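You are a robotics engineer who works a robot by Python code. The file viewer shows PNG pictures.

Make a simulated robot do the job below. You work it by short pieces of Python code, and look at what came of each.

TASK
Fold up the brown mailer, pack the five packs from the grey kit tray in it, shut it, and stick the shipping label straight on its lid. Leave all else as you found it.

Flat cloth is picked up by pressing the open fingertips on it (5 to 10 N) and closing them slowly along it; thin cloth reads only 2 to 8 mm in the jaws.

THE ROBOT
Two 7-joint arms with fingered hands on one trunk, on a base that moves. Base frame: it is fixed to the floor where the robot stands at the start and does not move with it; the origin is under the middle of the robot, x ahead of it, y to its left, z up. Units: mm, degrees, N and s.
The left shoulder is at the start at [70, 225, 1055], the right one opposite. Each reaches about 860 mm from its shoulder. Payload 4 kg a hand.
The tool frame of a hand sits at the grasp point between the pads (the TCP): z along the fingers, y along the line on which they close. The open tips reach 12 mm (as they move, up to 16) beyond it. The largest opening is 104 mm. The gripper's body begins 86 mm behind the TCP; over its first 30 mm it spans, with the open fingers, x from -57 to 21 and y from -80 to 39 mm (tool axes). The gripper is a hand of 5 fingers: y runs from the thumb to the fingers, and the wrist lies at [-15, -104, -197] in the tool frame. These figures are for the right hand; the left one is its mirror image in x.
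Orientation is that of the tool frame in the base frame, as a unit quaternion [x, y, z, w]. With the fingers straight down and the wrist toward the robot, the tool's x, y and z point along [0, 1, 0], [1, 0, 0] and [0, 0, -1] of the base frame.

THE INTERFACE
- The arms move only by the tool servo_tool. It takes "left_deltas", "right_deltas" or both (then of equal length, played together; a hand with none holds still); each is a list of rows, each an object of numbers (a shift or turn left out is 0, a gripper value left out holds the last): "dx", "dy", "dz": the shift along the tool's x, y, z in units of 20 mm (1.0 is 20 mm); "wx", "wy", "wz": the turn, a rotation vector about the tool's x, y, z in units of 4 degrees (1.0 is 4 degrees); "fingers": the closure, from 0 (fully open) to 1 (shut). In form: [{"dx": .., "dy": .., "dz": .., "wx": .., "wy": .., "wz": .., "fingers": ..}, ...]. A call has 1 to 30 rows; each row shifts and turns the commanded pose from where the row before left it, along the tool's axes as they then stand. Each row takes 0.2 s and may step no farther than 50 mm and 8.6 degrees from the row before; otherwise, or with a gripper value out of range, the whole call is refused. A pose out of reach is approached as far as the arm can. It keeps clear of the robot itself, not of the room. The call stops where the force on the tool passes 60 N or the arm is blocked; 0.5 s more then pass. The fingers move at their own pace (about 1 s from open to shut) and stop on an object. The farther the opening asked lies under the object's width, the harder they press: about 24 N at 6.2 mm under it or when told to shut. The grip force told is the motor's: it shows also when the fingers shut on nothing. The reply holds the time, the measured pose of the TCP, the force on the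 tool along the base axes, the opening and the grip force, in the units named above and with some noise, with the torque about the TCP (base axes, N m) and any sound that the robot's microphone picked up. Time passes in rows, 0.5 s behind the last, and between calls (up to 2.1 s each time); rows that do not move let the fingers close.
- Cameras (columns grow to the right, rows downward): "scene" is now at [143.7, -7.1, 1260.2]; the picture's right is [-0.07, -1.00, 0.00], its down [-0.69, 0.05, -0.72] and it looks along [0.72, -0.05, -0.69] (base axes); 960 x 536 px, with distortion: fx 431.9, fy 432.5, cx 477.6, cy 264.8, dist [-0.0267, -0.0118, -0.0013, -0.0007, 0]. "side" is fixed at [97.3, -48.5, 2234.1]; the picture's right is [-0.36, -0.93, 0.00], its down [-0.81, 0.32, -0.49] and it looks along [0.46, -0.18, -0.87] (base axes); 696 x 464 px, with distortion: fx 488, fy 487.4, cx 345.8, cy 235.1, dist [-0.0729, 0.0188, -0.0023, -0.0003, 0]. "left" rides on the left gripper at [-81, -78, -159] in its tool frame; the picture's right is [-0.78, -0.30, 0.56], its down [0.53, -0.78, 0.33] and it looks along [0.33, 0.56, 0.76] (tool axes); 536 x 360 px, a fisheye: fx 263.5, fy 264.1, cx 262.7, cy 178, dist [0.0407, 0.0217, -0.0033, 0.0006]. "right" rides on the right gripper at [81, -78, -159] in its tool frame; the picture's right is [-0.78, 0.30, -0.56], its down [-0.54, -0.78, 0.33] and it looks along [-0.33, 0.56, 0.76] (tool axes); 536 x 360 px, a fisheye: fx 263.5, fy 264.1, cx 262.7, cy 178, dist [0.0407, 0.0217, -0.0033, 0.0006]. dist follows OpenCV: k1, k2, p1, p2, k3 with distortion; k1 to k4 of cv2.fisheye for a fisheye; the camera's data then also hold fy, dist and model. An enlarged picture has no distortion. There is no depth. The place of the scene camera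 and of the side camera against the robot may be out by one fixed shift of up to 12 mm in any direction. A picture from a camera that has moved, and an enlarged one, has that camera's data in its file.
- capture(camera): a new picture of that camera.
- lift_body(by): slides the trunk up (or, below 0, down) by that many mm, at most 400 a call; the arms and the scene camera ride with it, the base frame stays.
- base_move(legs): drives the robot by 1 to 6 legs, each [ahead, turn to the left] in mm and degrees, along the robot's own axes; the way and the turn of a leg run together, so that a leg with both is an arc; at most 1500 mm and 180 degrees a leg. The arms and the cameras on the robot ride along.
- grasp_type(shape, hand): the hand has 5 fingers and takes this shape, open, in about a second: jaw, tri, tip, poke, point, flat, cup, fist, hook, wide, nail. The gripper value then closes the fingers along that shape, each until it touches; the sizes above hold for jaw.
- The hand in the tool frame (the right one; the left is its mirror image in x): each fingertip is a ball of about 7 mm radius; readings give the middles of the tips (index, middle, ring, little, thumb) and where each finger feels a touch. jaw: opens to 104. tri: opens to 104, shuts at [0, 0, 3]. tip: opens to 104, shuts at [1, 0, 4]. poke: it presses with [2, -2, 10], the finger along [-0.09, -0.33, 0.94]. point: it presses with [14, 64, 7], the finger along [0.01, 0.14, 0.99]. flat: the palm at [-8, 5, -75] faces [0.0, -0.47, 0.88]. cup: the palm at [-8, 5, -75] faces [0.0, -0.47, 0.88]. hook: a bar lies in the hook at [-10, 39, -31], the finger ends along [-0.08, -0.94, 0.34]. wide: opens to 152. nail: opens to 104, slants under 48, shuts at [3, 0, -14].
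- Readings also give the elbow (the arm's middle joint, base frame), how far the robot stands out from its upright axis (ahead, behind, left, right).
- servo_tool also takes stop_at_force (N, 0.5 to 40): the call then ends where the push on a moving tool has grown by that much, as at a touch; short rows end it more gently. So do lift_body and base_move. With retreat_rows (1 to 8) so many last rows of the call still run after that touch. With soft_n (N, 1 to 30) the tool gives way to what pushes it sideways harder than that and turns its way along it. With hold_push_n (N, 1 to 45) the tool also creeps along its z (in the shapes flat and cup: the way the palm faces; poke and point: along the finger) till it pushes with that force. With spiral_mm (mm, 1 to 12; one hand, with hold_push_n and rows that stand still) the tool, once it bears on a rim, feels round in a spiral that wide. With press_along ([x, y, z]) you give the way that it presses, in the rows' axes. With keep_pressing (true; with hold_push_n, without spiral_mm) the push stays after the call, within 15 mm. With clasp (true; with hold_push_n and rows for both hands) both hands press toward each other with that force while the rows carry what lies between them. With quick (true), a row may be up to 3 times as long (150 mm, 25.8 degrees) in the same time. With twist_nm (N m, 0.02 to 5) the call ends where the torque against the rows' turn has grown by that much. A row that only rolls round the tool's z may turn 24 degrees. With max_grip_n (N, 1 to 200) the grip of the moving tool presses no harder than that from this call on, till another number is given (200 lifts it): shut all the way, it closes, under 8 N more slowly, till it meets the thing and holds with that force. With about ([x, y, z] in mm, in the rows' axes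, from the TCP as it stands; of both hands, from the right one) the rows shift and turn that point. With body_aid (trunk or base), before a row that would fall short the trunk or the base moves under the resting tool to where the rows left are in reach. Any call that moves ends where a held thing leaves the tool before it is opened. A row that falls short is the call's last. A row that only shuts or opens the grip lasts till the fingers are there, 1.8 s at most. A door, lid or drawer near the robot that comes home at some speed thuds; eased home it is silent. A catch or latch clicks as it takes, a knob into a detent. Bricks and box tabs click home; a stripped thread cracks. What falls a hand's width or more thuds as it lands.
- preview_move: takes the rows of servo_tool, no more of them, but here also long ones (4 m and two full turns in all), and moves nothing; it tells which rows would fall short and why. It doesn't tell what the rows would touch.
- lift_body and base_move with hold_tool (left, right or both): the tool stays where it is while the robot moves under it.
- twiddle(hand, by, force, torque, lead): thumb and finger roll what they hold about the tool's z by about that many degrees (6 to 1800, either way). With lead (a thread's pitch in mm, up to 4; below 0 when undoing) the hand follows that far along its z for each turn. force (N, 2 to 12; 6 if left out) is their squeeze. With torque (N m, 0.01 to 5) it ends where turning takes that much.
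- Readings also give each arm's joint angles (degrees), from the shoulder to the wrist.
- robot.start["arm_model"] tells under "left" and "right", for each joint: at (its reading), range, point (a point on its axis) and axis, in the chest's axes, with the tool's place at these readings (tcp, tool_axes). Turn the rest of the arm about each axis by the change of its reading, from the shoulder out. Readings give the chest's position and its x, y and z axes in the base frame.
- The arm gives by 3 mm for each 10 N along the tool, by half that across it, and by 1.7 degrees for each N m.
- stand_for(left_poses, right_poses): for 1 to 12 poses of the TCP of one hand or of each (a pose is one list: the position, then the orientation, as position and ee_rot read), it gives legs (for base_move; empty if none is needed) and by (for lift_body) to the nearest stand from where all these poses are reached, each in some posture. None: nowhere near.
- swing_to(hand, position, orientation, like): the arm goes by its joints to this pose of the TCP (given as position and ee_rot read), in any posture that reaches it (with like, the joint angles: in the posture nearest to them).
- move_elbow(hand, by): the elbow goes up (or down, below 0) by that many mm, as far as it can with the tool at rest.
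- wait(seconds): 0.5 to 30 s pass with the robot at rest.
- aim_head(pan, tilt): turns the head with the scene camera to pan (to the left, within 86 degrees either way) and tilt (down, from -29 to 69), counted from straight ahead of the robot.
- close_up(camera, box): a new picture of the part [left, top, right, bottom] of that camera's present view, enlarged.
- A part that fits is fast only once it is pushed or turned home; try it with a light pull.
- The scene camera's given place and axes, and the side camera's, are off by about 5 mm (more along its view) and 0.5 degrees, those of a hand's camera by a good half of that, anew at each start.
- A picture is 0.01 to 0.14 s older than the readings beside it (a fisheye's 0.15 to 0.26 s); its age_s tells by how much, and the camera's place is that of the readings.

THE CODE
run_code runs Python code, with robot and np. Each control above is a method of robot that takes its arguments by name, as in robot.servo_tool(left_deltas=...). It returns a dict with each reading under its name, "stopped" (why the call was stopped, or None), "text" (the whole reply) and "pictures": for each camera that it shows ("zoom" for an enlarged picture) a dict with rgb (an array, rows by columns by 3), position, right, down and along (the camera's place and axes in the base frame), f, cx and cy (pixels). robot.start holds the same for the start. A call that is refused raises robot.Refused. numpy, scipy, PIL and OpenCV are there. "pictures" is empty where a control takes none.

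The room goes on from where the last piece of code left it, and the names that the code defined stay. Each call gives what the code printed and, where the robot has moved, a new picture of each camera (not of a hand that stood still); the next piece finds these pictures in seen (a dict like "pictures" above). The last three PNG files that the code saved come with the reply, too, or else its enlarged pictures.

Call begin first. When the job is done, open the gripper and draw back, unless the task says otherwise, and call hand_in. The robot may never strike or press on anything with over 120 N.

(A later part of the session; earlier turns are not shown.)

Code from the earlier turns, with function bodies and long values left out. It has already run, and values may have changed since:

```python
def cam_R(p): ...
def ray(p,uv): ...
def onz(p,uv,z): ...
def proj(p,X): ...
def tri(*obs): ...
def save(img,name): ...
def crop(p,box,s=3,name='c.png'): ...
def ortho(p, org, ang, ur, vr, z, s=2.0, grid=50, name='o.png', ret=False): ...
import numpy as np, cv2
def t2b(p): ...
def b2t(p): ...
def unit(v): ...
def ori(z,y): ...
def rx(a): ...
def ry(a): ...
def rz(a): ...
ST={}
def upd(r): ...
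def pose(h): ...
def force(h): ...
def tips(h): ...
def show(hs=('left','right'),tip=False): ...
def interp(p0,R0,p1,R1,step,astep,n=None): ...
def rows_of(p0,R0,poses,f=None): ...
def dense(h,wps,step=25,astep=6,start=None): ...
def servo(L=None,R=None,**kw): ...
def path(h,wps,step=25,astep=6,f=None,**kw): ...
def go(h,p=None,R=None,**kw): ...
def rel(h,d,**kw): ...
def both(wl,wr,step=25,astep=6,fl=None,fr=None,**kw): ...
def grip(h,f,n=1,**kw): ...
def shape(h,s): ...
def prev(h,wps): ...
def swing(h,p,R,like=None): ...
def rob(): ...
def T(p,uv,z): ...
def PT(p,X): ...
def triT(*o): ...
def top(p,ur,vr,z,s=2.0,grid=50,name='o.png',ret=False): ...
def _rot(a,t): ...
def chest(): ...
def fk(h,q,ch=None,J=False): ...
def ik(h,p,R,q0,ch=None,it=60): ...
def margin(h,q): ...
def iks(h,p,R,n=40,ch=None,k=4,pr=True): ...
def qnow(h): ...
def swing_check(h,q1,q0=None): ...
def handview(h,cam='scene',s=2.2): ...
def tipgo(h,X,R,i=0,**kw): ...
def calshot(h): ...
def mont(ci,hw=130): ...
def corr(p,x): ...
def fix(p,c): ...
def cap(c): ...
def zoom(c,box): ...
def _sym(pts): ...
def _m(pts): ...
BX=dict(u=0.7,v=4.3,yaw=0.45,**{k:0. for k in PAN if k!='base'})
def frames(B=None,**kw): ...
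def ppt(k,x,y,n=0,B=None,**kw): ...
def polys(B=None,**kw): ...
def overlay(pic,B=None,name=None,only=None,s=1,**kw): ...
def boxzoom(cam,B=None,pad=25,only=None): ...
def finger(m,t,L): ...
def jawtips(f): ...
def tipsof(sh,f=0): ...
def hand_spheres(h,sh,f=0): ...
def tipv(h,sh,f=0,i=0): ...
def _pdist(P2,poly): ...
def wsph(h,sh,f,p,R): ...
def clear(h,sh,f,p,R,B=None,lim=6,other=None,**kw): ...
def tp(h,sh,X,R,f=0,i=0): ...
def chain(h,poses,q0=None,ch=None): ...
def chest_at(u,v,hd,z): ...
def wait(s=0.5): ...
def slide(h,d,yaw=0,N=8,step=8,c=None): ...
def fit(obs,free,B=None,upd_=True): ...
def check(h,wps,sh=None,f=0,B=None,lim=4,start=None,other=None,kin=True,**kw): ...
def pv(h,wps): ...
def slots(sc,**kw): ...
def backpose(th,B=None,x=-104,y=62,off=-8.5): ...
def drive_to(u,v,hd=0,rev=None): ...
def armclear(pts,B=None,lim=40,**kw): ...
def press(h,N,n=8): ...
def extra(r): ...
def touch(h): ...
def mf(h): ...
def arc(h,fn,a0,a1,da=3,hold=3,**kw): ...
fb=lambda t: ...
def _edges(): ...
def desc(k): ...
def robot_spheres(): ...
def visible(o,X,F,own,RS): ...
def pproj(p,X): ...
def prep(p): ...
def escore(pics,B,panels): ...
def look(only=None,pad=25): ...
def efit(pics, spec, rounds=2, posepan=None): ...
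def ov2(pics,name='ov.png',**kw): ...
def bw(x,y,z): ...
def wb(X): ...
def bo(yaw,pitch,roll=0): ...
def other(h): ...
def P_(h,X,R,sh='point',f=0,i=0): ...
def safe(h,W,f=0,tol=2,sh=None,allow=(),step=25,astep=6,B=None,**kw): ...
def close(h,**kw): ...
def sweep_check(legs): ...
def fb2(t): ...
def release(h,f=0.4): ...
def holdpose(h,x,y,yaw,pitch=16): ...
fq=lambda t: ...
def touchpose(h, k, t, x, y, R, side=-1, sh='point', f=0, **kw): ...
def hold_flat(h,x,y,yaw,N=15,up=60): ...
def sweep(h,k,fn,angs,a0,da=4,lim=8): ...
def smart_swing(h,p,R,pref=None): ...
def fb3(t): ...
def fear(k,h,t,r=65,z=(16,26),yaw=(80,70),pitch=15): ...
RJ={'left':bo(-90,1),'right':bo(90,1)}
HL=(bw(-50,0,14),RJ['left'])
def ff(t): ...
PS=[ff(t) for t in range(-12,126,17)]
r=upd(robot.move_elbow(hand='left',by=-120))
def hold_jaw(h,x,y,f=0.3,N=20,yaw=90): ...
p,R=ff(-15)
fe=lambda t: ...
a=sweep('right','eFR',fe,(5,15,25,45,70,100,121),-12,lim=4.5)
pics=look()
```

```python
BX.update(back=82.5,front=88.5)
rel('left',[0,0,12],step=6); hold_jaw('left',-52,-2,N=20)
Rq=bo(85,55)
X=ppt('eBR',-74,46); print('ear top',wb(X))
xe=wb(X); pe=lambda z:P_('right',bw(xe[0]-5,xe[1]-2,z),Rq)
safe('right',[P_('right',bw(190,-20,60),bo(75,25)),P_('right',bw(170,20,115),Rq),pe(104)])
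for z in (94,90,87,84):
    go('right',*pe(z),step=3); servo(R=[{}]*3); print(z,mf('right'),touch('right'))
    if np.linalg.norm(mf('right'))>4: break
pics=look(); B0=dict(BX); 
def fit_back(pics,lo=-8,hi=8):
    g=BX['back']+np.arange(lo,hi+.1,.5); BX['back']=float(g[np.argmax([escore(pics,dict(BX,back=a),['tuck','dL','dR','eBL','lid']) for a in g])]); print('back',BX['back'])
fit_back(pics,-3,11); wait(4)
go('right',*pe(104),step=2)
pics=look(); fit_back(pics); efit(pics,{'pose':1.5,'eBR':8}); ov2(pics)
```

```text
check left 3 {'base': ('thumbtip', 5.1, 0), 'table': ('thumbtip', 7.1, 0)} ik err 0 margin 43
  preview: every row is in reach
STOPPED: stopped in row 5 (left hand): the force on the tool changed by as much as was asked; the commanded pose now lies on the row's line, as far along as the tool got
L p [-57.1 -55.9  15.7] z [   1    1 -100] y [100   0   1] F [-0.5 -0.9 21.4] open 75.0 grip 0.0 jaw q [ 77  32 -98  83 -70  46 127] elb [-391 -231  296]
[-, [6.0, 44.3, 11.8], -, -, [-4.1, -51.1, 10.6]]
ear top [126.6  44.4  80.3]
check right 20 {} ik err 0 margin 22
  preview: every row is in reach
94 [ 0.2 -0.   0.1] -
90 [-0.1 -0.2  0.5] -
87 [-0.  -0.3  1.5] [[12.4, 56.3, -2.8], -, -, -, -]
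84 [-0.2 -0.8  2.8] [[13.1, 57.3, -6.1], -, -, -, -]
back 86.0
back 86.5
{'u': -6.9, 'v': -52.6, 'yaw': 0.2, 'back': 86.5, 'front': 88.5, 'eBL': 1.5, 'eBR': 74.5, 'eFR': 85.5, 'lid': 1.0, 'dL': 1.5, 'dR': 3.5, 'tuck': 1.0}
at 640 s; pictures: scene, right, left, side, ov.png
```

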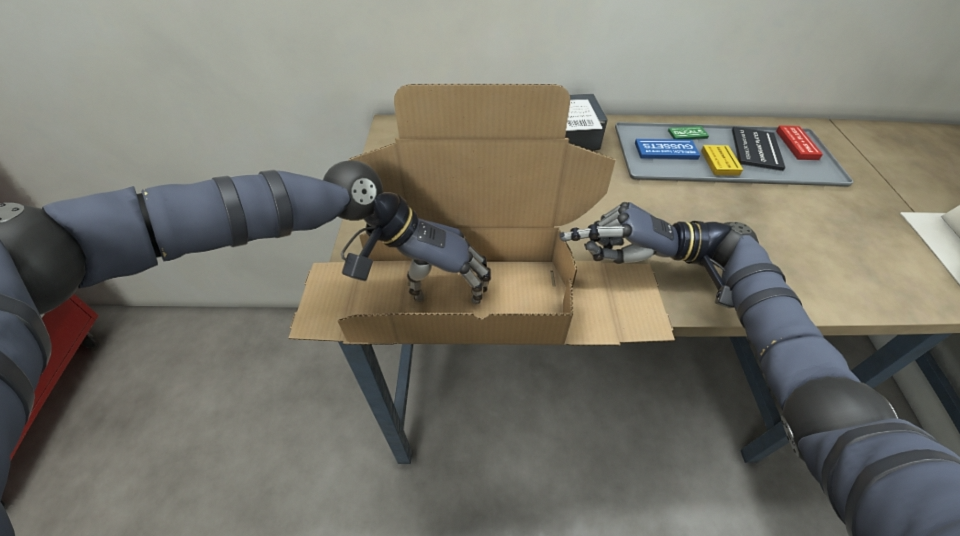

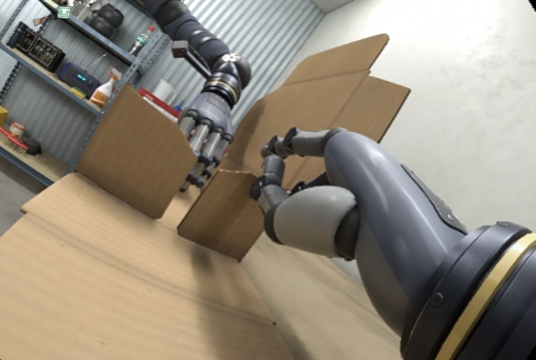

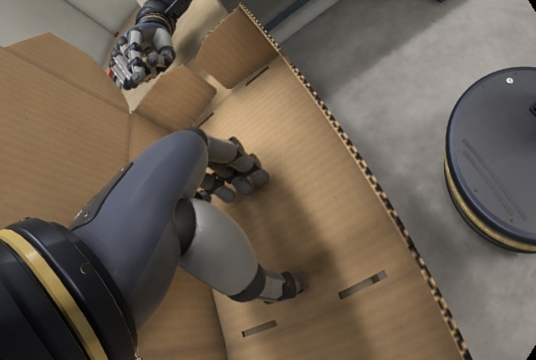

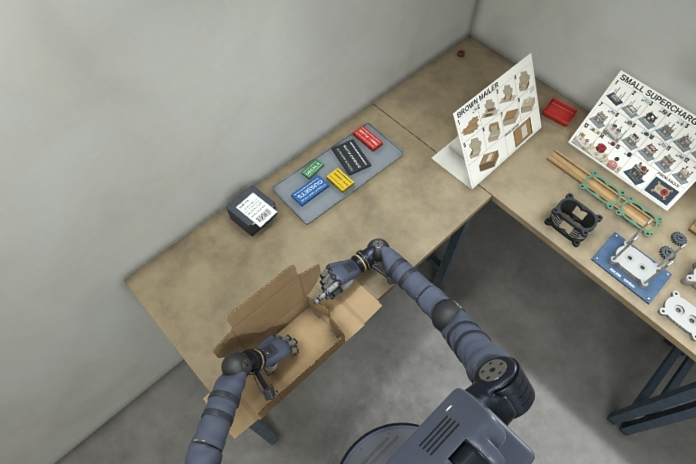

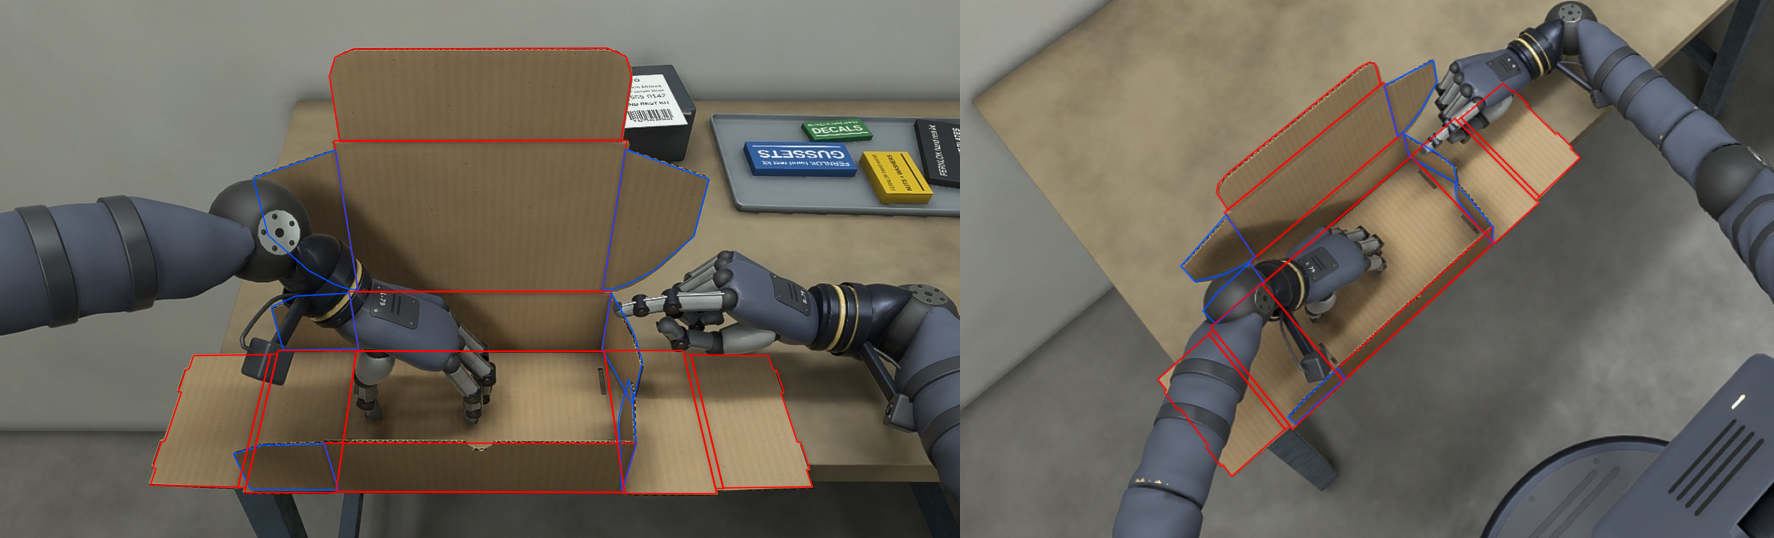

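```python
fe=lambda t:touchpose('right','eBR',t,-np.interp(t,[70,115],[24,18]),63,bo(75,15))
safe('right',[P_('right',bw(185,10,100),bo(80,40)),P_('right',bw(175,25,40),bo(75,15)),fe(58)],tol=1)
a=sweep('right','eBR',fe,(90,116),58,lim=4.5); arc('right',fe,a,62,da=3)
BX['eBR']=82; pics=look(); fit_back(pics,-6,4); efit(pics,{'eBR':8,'eFR':5}); ov2(pics)
def fo(t,s='R',yy=-69,r=62):
    h='right' if s=='R' else 'left'; sg=1 if s=='R' else -1
    return touchpose(h,'o'+s,t,-sg*yy,r,bo(sg*np.interp(t,[0,90],[20,40]),np.interp(t,[0,90],[84,60])))
for t in (-15,0,20,45,70,90): print(t,np.round(fo(t)[0]+fo(t)[1]@tipv('right','point')),clear('right','point',0,*fo(t),oR=t,lim=15,other=other('right')))
iks('right',*fo(-15),k=3);
```

```text
check right 17 {} ik err 0 margin 27
  preview: every row is in reach
90 Fn -0.09 F [ 0.1 -0.3  0. ] hold [-1.3 -0.  19.4] -
116 Fn -0.45 F [ 0.3 -0.4  0.2] hold [-1.4 -0.4 20. ] [[10.0, 69.3, 4.9], -, -, -, -]
back 85.5
{'u': -6.9, 'v': -52.6, 'yaw': 0.2, 'back': 85.5, 'front': 88.5, 'eBL': 1.5, 'eBR': 84.0, 'eFR': 84.5, 'lid': 1.0, 'dL': 1.5, 'dR': 3.5, 'tuck': 1.0}
-15 [ 175. -121.  -23.] {'oR': ('indextip', 0.5), 'sR': ('index2', 7.1), 'iR': ('index2', 11.9), 'table': ('indextip', 11.1)}
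0 [ 179. -121.   -8.] {'oR': ('indextip', 0.5), 'sR': ('index3', 8.0), 'iR': ('index2', 13.2), 'table': ('indextip', 11.1)}
20 [ 178. -121.   14.] {'oR': ('indextip', 0.5), 'sR': ('index3', 8.2), 'iR': ('index2', 13.2)}
45 [ 167. -121.   39.] {'oR': ('indextip', 0.5), 'sR': ('index3', 8.9), 'iR': ('index2', 14.2)}
70 [ 146. -121.   56.] {'oR': ('indextip', 0.5), 'sR': ('index3', 10.3)}
90 [ 125. -121.   63.] {'front': ('indextip', 8.8), 'eFR': ('indextip', 1.8), 'oR': ('indextip', 0.5), 'sR': ('indextip', 10.6)}
  margin 40 [ -4  19 -26  56  15  75   5] elbow [ 315 -518   54] wrist [ 275 -310 -173]
  margin 40 [ -3  19 -27  56  16  75   5] elbow [ 317 -517   54] wrist [ 275 -310 -173]
  margin 39 [ -3  21 -31  56  20  76   3] elbow [ 324 -512   57] wrist [ 275 -310 -173]
at 652 s; pictures: scene, right, side, ov.png
```

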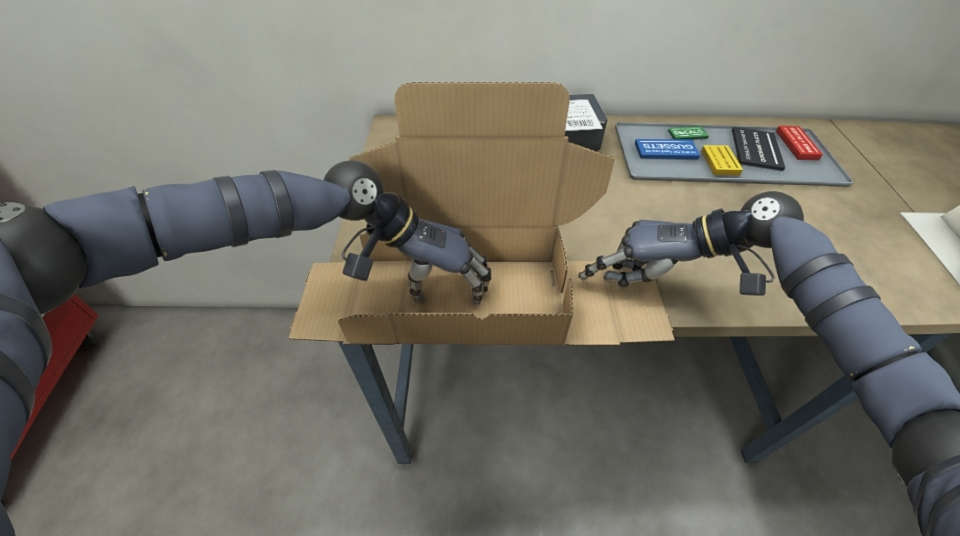

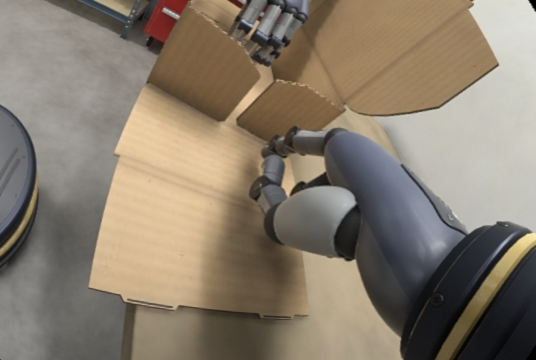

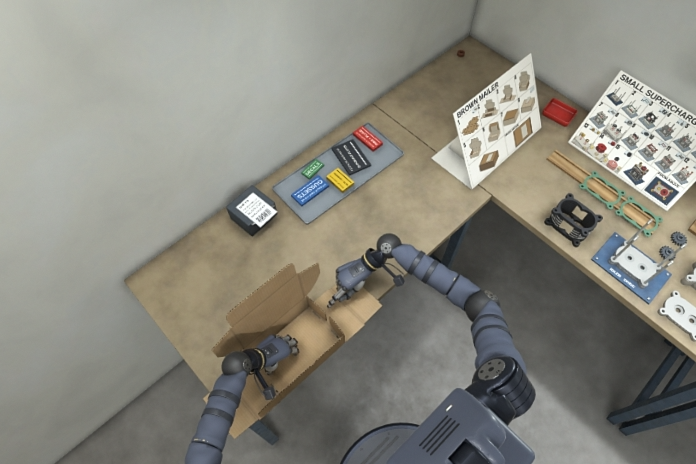

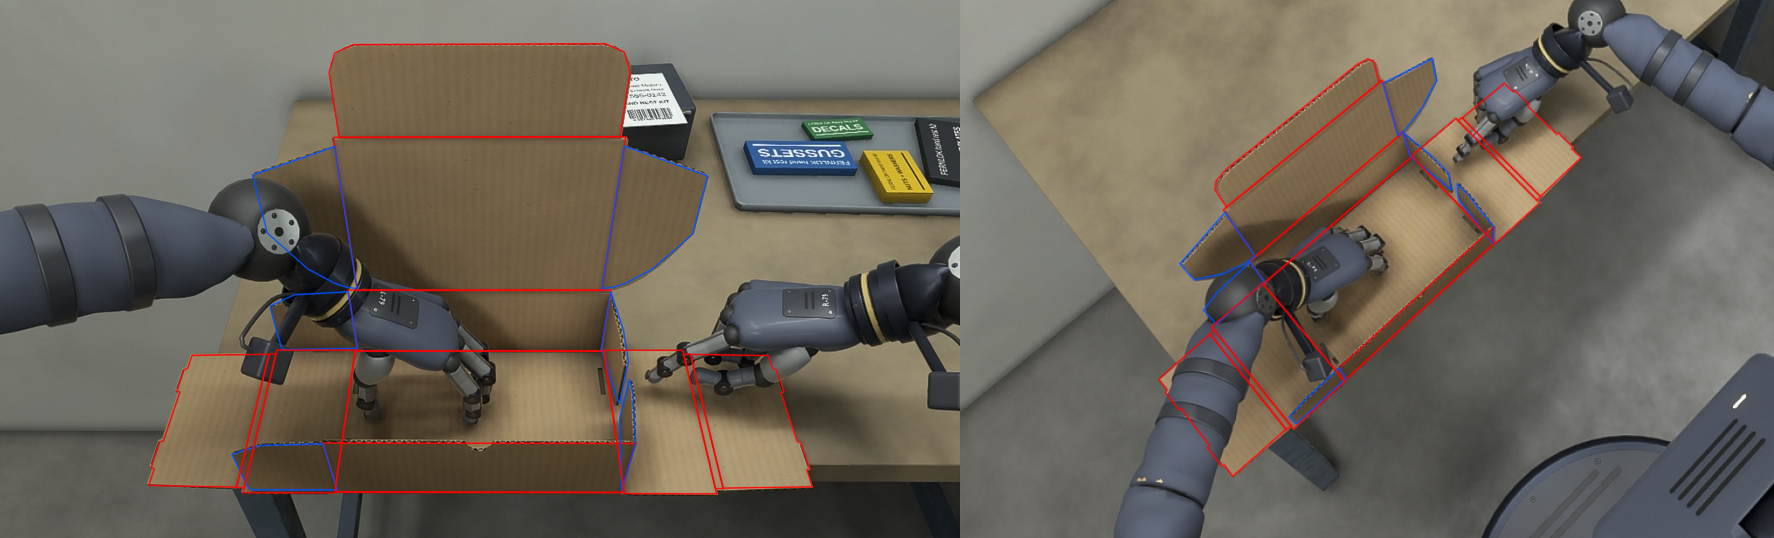

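```python
safe('right',[P_('right',bw(200,-20,60),bo(65,25)),P_('right',bw(205,-125,45),bo(40,55)),P_('right',bw(190,-125,-20),bo(22,80)),P_('right',bw(183,-100,-26),bo(20,84)),fo(-15)]); show('right')
a=sweep('right','oR',fo,(10,25,45,65,80,87),-15,lim=7)
BX['oR']=85; pics=look(); fit_back(pics,-5,4); efit(pics,{'oR':6,'iR':8,'front':4}); ov2(pics)
```

```text
check right 38 {} ik err 0 margin 19
  preview: every row is in reach
R p [ 189.6 -120.2  -89.5] z [-35  93 -11] y [-3 10 99] F [ 0.5 -0.3  0.4] open 0.0 grip 0.1 point q [  -6   -2   16   57  148  -78 -151] elb [ 214 -526   37]
10 Fn -0.63 F [-0.2 -0.  -0.7] hold [-1.  -0.3 19.9] [[13.8, 67.0, -17.5], -, -, -, -]
25 Fn -2.34 F [ 0.  -0.  -2.6] hold [-1.5 -0.9 19.8] [[19.5, 68.2, -3.0], -, -, -, -]
45 Fn -2.46 F [ 1.4  0.4 -2.1] hold [-1.3 -0.2 20.1] [[18.4, 69.2, -3.6], -, -, -, -]
65 Fn -2.24 F [ 2.2  1.1 -0.7] hold [-1.9 -0.9 20.3] [[19.6, 67.2, 5.0], -, -, -, -]
80 Fn -2.12 F [ 2.   0.1 -1. ] hold [-2.  -0.8 20.1] [[19.2, 69.2, 5.1], -, -, -, -]
87 Fn -1.76 F [1.8 0.9 0.1] hold [-1.9 -0.5 20.1] [[17.6, 70.1, 5.2], -, -, -, -]
back 85.0
{'u': -6.9, 'v': -52.6, 'yaw': 0.2, 'back': 85.0, 'front': 87.0, 'eBL': 1.5, 'eBR': 84.0, 'eFR': 84.5, 'lid': 1.0, 'dL': 1.5, 'dR': 3.5, 'tuck': 1.0, 'oR': 86.5, 'iR': 3.5}
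at 667 s; pictures: scene, right, side, ov.png
```

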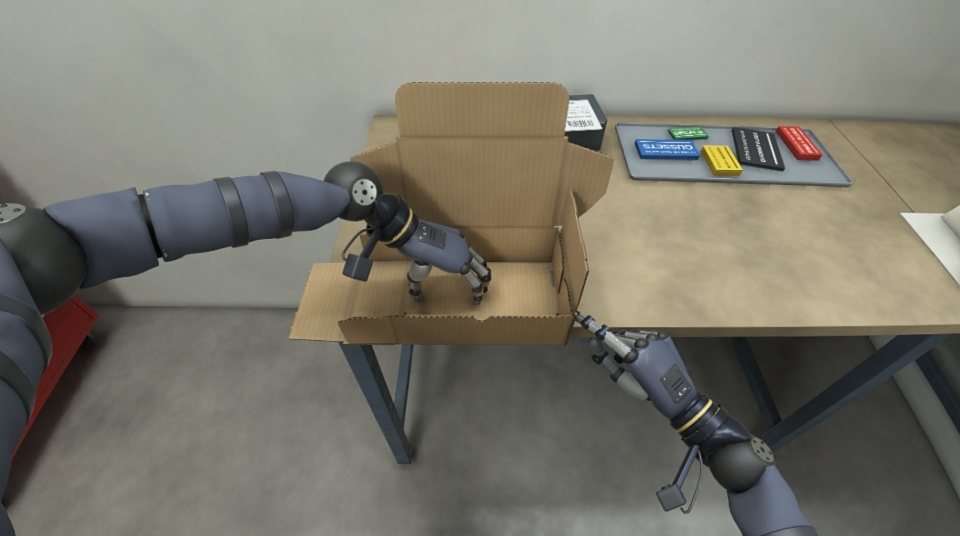

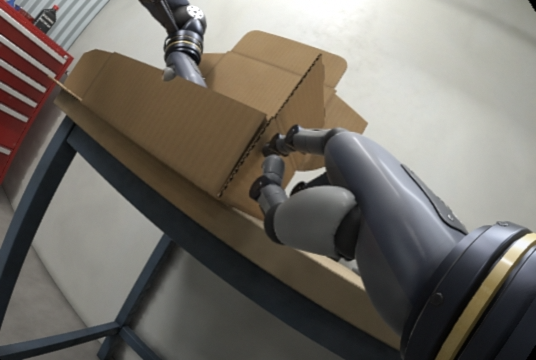

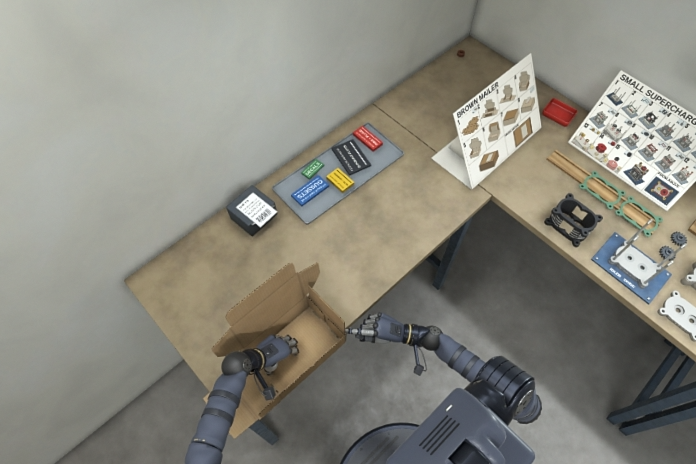

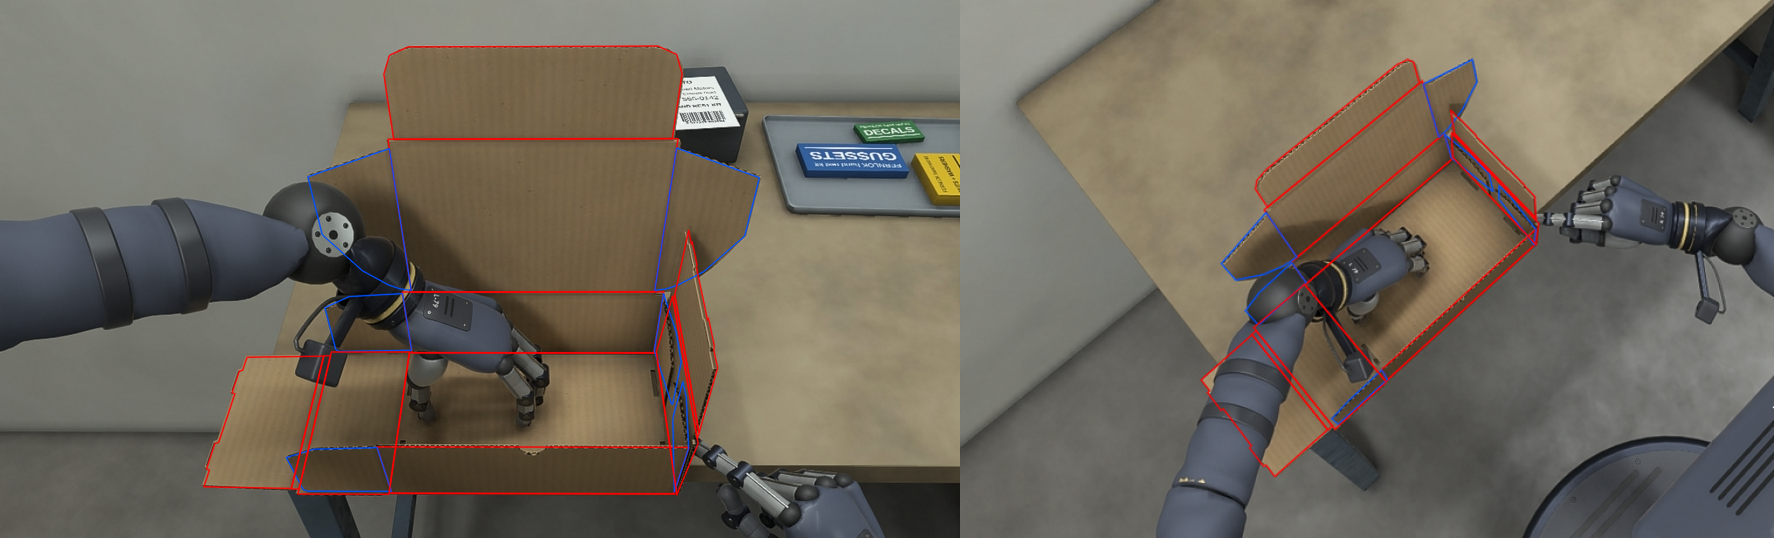

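```python
a=sweep('right','oR',fo,(90,92),87,lim=6); wait(1)
arc('right',fo,a,35,da=3)
BX.update(oR=57,iR=0,eBR=86,eFR=86); pics=look(); fit_back(pics,-5,4); efit(pics,{'oR':8,'iR':6,'front':4,'eBR':6,'eFR':6}); ov2(pics)
def rollpose(s,o,phi,r=46,zT=42,gap=1.0,yc=-10,pmax=55):
    # o: outer wall angle; phi: inner panel's turn. returns TCP pose and closure
    sg=1 if s=='R' else -1; h='right' if s=='R' else 'left'
    sp=min(phi/2,90); B=dict(BX,**{'o'+s:o,'s'+s:sp,'i'+s:phi-sp})
    F=wb(ppt('i'+s,0,r,-8.5,B)); F=np.array([sg*F[0],F[2]]); Tt=np.array([124.6+7.5+gap,zT])
    d=F-Tt; pitch=np.degrees(np.arctan2(d[1],-d[0])); D=np.linalg.norm(d)
    if pitch>pmax: pitch=pmax; D=np.clip((Tt[0]-F[0])/np.cos(np.radians(pmax)),88,117) if F[0]<Tt[0]-50 else 88; Tt=F+D*np.array([np.cos(np.radians(pitch)),-np.sin(np.radians(pitch))])
    f=float(np.clip((117-D)/100,0,1)); R=bo(sg*90,pitch); mid=(F+Tt)/2
    return bw(sg*mid[0],yc,mid[1])-R[:,2]*3.5,R,f,B
for o,phi in [(45,0),(60,3),(75,7),(90,12),(90,30),(90,45),(90,60),(90,75),(90,90),(90,110),(90,130),(90,150),(90,165),(90,180)]:
    p,R,f,B=rollpose('R',o,phi); print(o,phi,np.round(wb(p)),'pitch %.0f f %.2f'%(np.degrees(np.arcsin(R[2,1])),f),clear('right','jaw',f,p,R,B,lim=8,other=other('right')),clear(*other('right'),B,lim=14).get('iR'))
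```

```text
90 Fn -2.52 F [ 2.5 -0.8  0. ] hold [-1.8 -1.  19.9] [[18.9, 67.3, 4.6], -, -, -, -]
92 Fn -3.60 F [ 3.6  0.1 -0.5] hold [-1.7 -0.5 20.2] [[17.5, 67.8, 4.9], -, -, -, -]
back 85.0
{'u': -6.9, 'v': -52.6, 'yaw': 0.2, 'back': 85.0, 'front': 87.0, 'eBL': 1.5, 'eBR': 85.5, 'eFR': 88.0, 'lid': 1.0, 'dL': 1.5, 'dR': 3.5, 'tuck': 1.0, 'oR': 63.0}
45 0 [250. -10.  54.] pitch 55 f 0.29 {'iR': ('middle2', -7.3)} None
60 3 [223. -10.  78.] pitch 55 f 0.29 {'iR': ('middle2', -2.3)} None
75 7 [188. -10.  94.] pitch 55 f 0.29 {'iR': ('middletip', 0.3)} None
90 12 [150. -10.  99.] pitch 55 f 0.29 {'iR': ('middletip', 0.2)} None
90 30 [134. -10.  96.] pitch 55 f 0.29 {'iR': ('middletip', 0.0)} None
90 45 [123. -10.  90.] pitch 55 f 0.29 {'iR': ('middletip', -0.0)} None
90 60 [113. -10.  82.] pitch 55 f 0.29 {'eFR': ('thumbtip', 4.2), 'oR': ('thumbtip', 4.1), 'iR': ('middletip', -0.1)} None
90 75 [108. -10.  76.] pitch 48 f 0.33 {'eFR': ('thumbtip', 2.2), 'oR': ('thumbtip', 2.1), 'iR': ('middletip', -0.1)} None
90 90 [105. -10.  70.] pitch 40 f 0.38 {'eFR': ('thumbtip', 2.1), 'oR': ('thumbtip', 2.1), 'iR': ('indextip', -0.1)} None
90 110 [104. -10.  62.] pitch 29 f 0.47 {'eFR': ('thumbtip', 2.1), 'oR': ('thumbtip', 2.0), 'iR': ('indextip', -0.3)} None
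90 130 [106. -10.  54.] pitch 17 f 0.58 {'eFR': ('thumbtip', 2.0), 'oR': ('thumbtip', 1.9), 'iR': ('indextip', -0.3)} None
90 150 [110. -10.  47.] pitch 5 f 0.71 {'eFR': ('thumbtip', 1.9), 'oR': ('thumbtip', 1.8), 'iR': ('indextip', -0.4)} None
90 165 [115. -10.  44.] pitch -6 f 0.81 {'eFR': ('thumbtip', 1.8), 'oR': ('thumbtip', 1.7), 'sR': ('thumb2', 8.0), 'iR': ('indextip', -0.4)} None
90 180 [120. -10.  41.] pitch -19 f 0.91 {'eFR': ('thumb2', 0.8), 'oR': ('thumb2', 0.7), 'sR': ('thumb2', 0.9), 'iR': ('indextip', -0.4)} None
at 675 s; pictures: scene, right, side, ov.png
```

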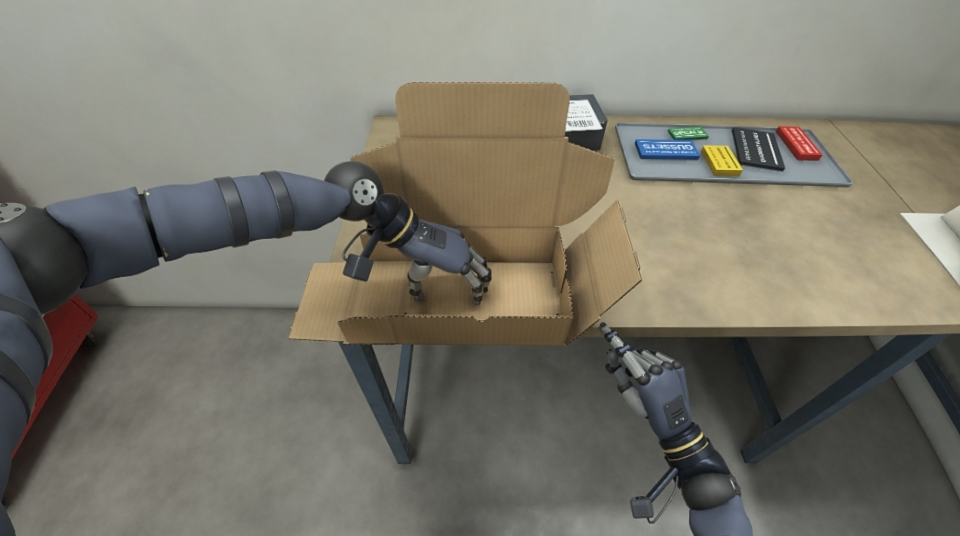

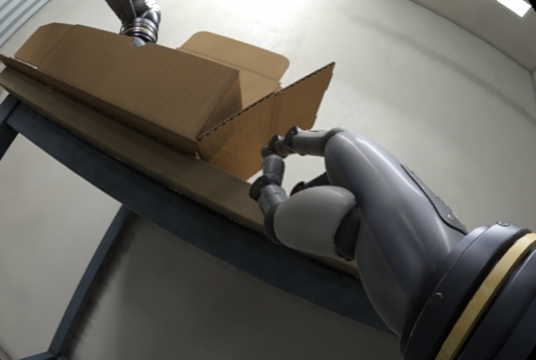

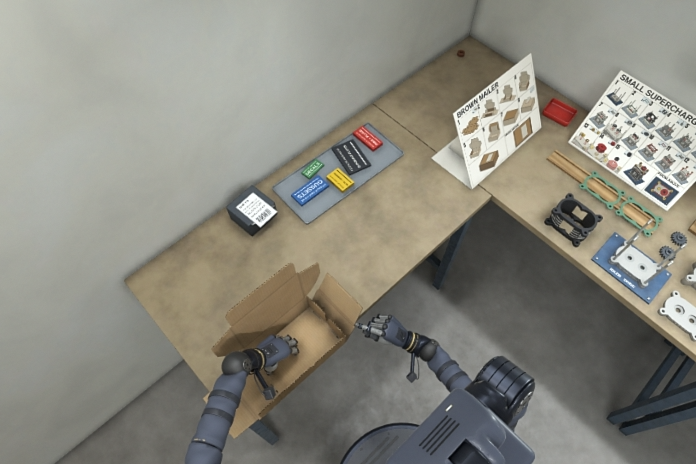

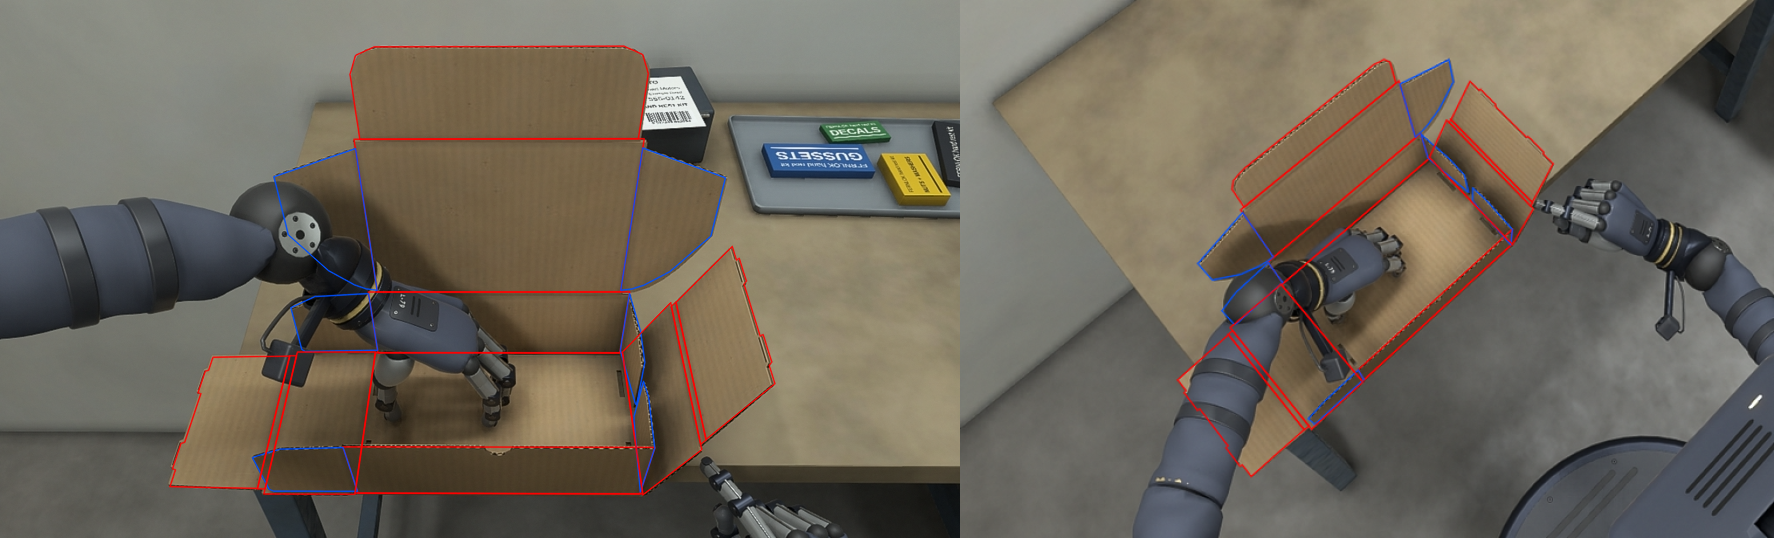

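```python
def rp(s,o,phi,**kw): return rollpose(s,o,phi,zT=np.interp(phi,[90,150,180],[44,38,33.5]),pmax=60,**kw)
safe('right',[P_('right',bw(250,-90,70),bo(50,55)),(bw(290,-30,75),bo(85,55))]); print(clear('right','jaw',0,*pose('right'),lim=20))
shape('right','jaw'); p,R,f,B=rp('R',46,0); grip('right',f,4)
seq=[(46,0),(63,2),(75,6),(90,14),(90,60),(90,120),(90,180)]
assert pv('right',[rp('R',*x)[:2] for x in seq])
safe('right',[(p,R)],f=f)
LASTF={'right':f,'left':None}
def roll(s,a,b,n,lim=9,**kw):
    h='right' if s=='R' else 'left'; P=[];Fs=[]
    for t in np.linspace(0,1,n+1)[1:]:
        p,R,f,B=rp(s,a[0]+(b[0]-a[0])*t,a[1]+(b[1]-a[1])*t,**kw); P.append((p,R))
        if abs(f-LASTF[h])>=0.032: LASTF[h]=f; Fs.append(f)
        else: Fs.append(None)
    r=servo(**{h[0].upper():rows_of(*pose(h),P,Fs)+[{}]*3}); o='left' if h=='right' else 'right'
    print(b,'F',mf(h),'hold',mf(o),'open',ST[h+'_opening'],'want %.0f'%(104*(1-f)),'grip',ST[h+'_finger_force'],touch(h),'q',np.round(qnow(h)).astype(int))
    BX.update(B)
    if r['stopped'] or np.linalg.norm(mf(h))>lim: raise RuntimeError('force')
roll('R',(46,0),(63,2),5); roll('R',(63,2),(78,7),5); roll('R',(78,7),(90,14),5); roll('R',(90,14),(90,35),6); roll('R',(90,35),(90,60),7)
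pics=look(); ov2(pics); save(zoom('scene',[500,200,640,360])['rgb'],'z.png')
```

```text
check right 21 {} ik err 0 margin 18
  preview: every row is in reach
{'table': ('thumbtip', 18.8)}
  preview: every row is in reach
check right 6 {'table': ('thumbtip', 6.3, 5)} ik err 0 margin 11
  preview: every row is in reach
(63, 2) F [-0.2 -0.2  0.1] hold [-0.8 -0.8 19.8] open 74.0 want 74 grip 0.1 - q [ 32  33 -19  54 134 -96 -97]
(78, 7) F [ 0.1  0.  -0.4] hold [-1.4 -0.4 19.6] open 73.9 want 74 grip 0.0 [[10.3, 46.4, 11.7], -, -, -, -] q [ 31  31 -19  61 133 -91 -93]
(90, 14) F [ 0.9 -0.3 -0.3] hold [-1.1  0.  19.4] open 74.1 want 74 grip 0.1 [[9.8, 48.2, 10.9], -, -, -, -] q [ 30  30 -21  66 133 -86 -92]
(90, 35) F [ 2.4 -0.1  0.5] hold [-1.5 -0.4 19.5] open 74.5 want 74 grip 0.1 [-, [-10.0, 46.7, 12.1], -, -, -] q [ 29  28 -21  68 132 -84 -92]
(90, 60) F [ 1.  -0.6  2. ] hold [-1.4  0.  19.8] open 73.7 want 72 grip 0.2 [-, [-11.5, 44.7, 11.1], -, -, -] q [ 30  28 -23  69 128 -81 -91]
at 692 s; pictures: scene, right, side, ov.png, z.png
```

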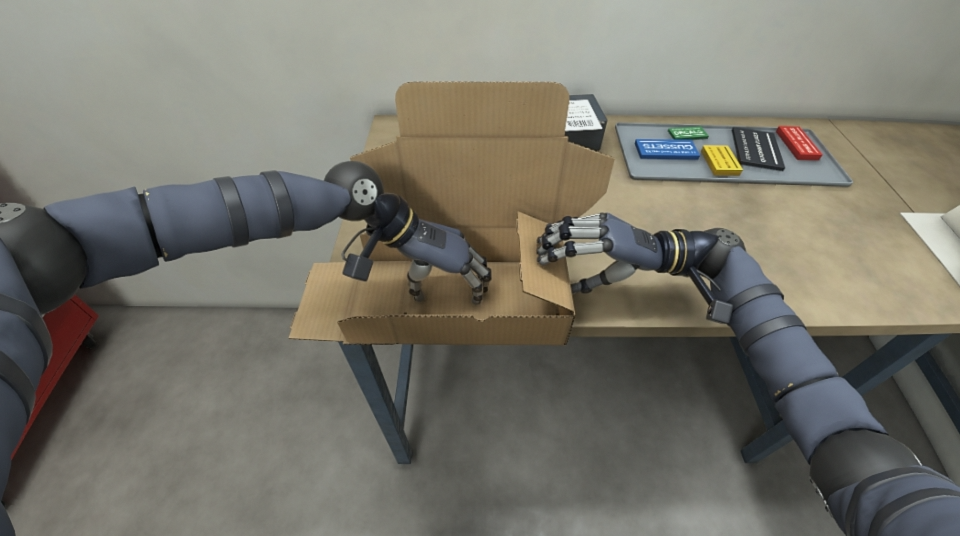

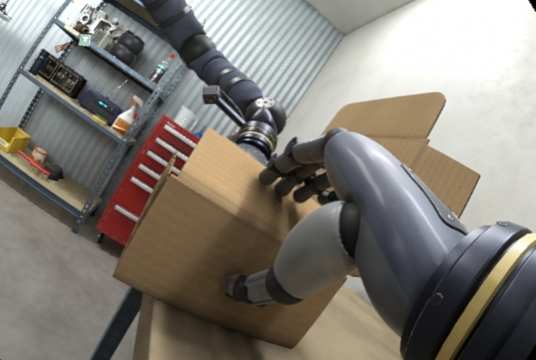

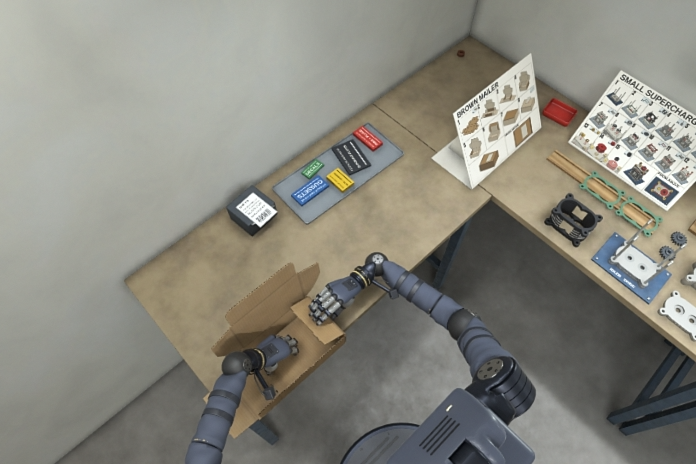

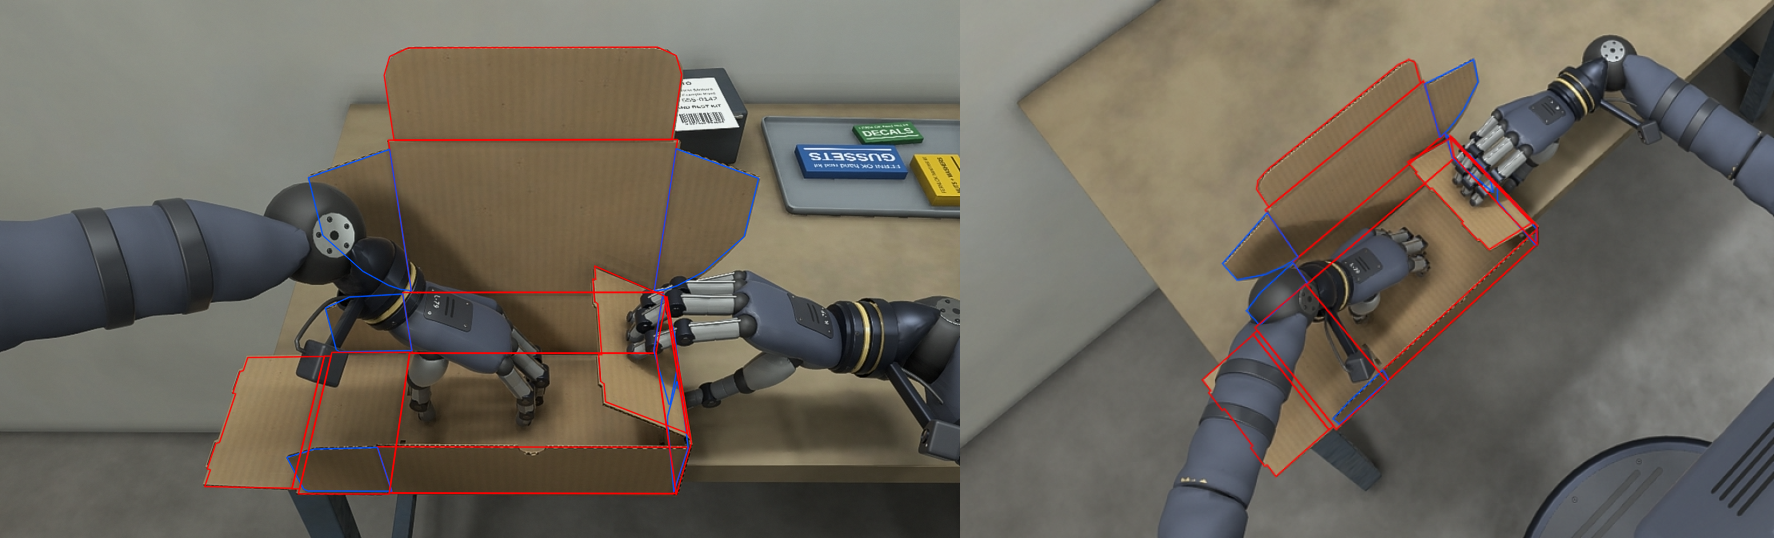

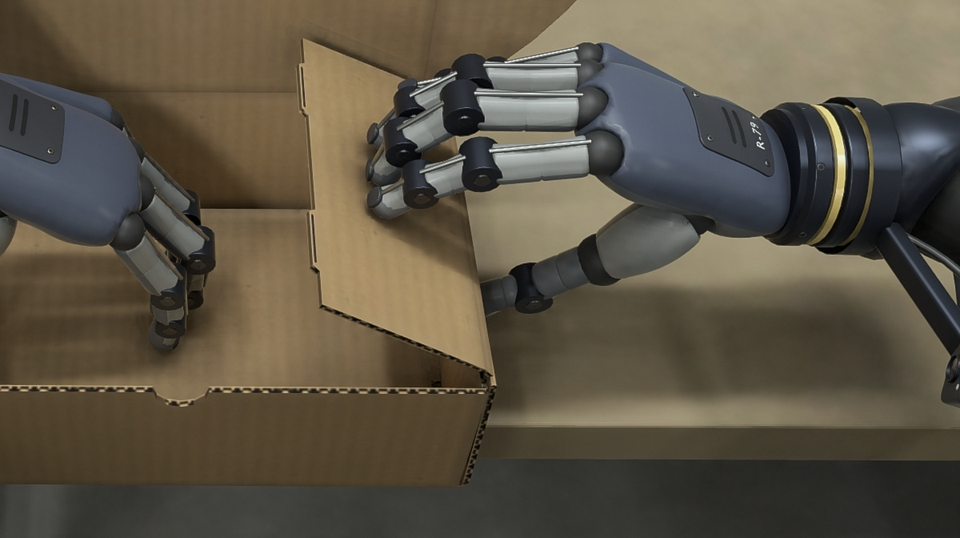

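```python
roll('R',(90,60),(90,80),5); save(zoom('left',[130,0,290,140])['rgb'],'l0.png')
roll('R',(90,80),(90,98),4); roll('R',(90,98),(90,115),4)
save(zoom('left',[130,0,290,140])['rgb'],'l1.png'); save(zoom('scene',[480,200,640,360])['rgb'],'z.png')
```

```text
(90, 80) F [0.1 0.  2.4] hold [-1.   0.7 19.2] open 68.2 want 67 grip 0.1 [[6.5, 36.9, 9.3], [-11.3, 40.9, 11.3], -, -, -] q [ 32  32 -28  75 120 -76 -84]
(90, 98) F [ 0.1 -0.1  1.9] hold [-1.1 -0.6 19.1] open 62.1 want 60 grip 0.2 [-, [-13.8, 36.6, 12.6], -, -, -] q [ 35  34 -32  80 113 -73 -77]
(90, 115) F [0.9 0.6 2.1] hold [-1.2 -0.2 19.5] open 47.5 want 52 grip 0.9 [[6.3, 27.1, 8.0], [-10.8, 26.5, 8.2], [-28.2, 23.6, 5.6], -, [-0.2, -26.5, 5.3]] q [ 38  35 -37  83 106 -72 -70]
at 698 s; pictures: scene, right, side, l0.png, l1.png, z.png
```

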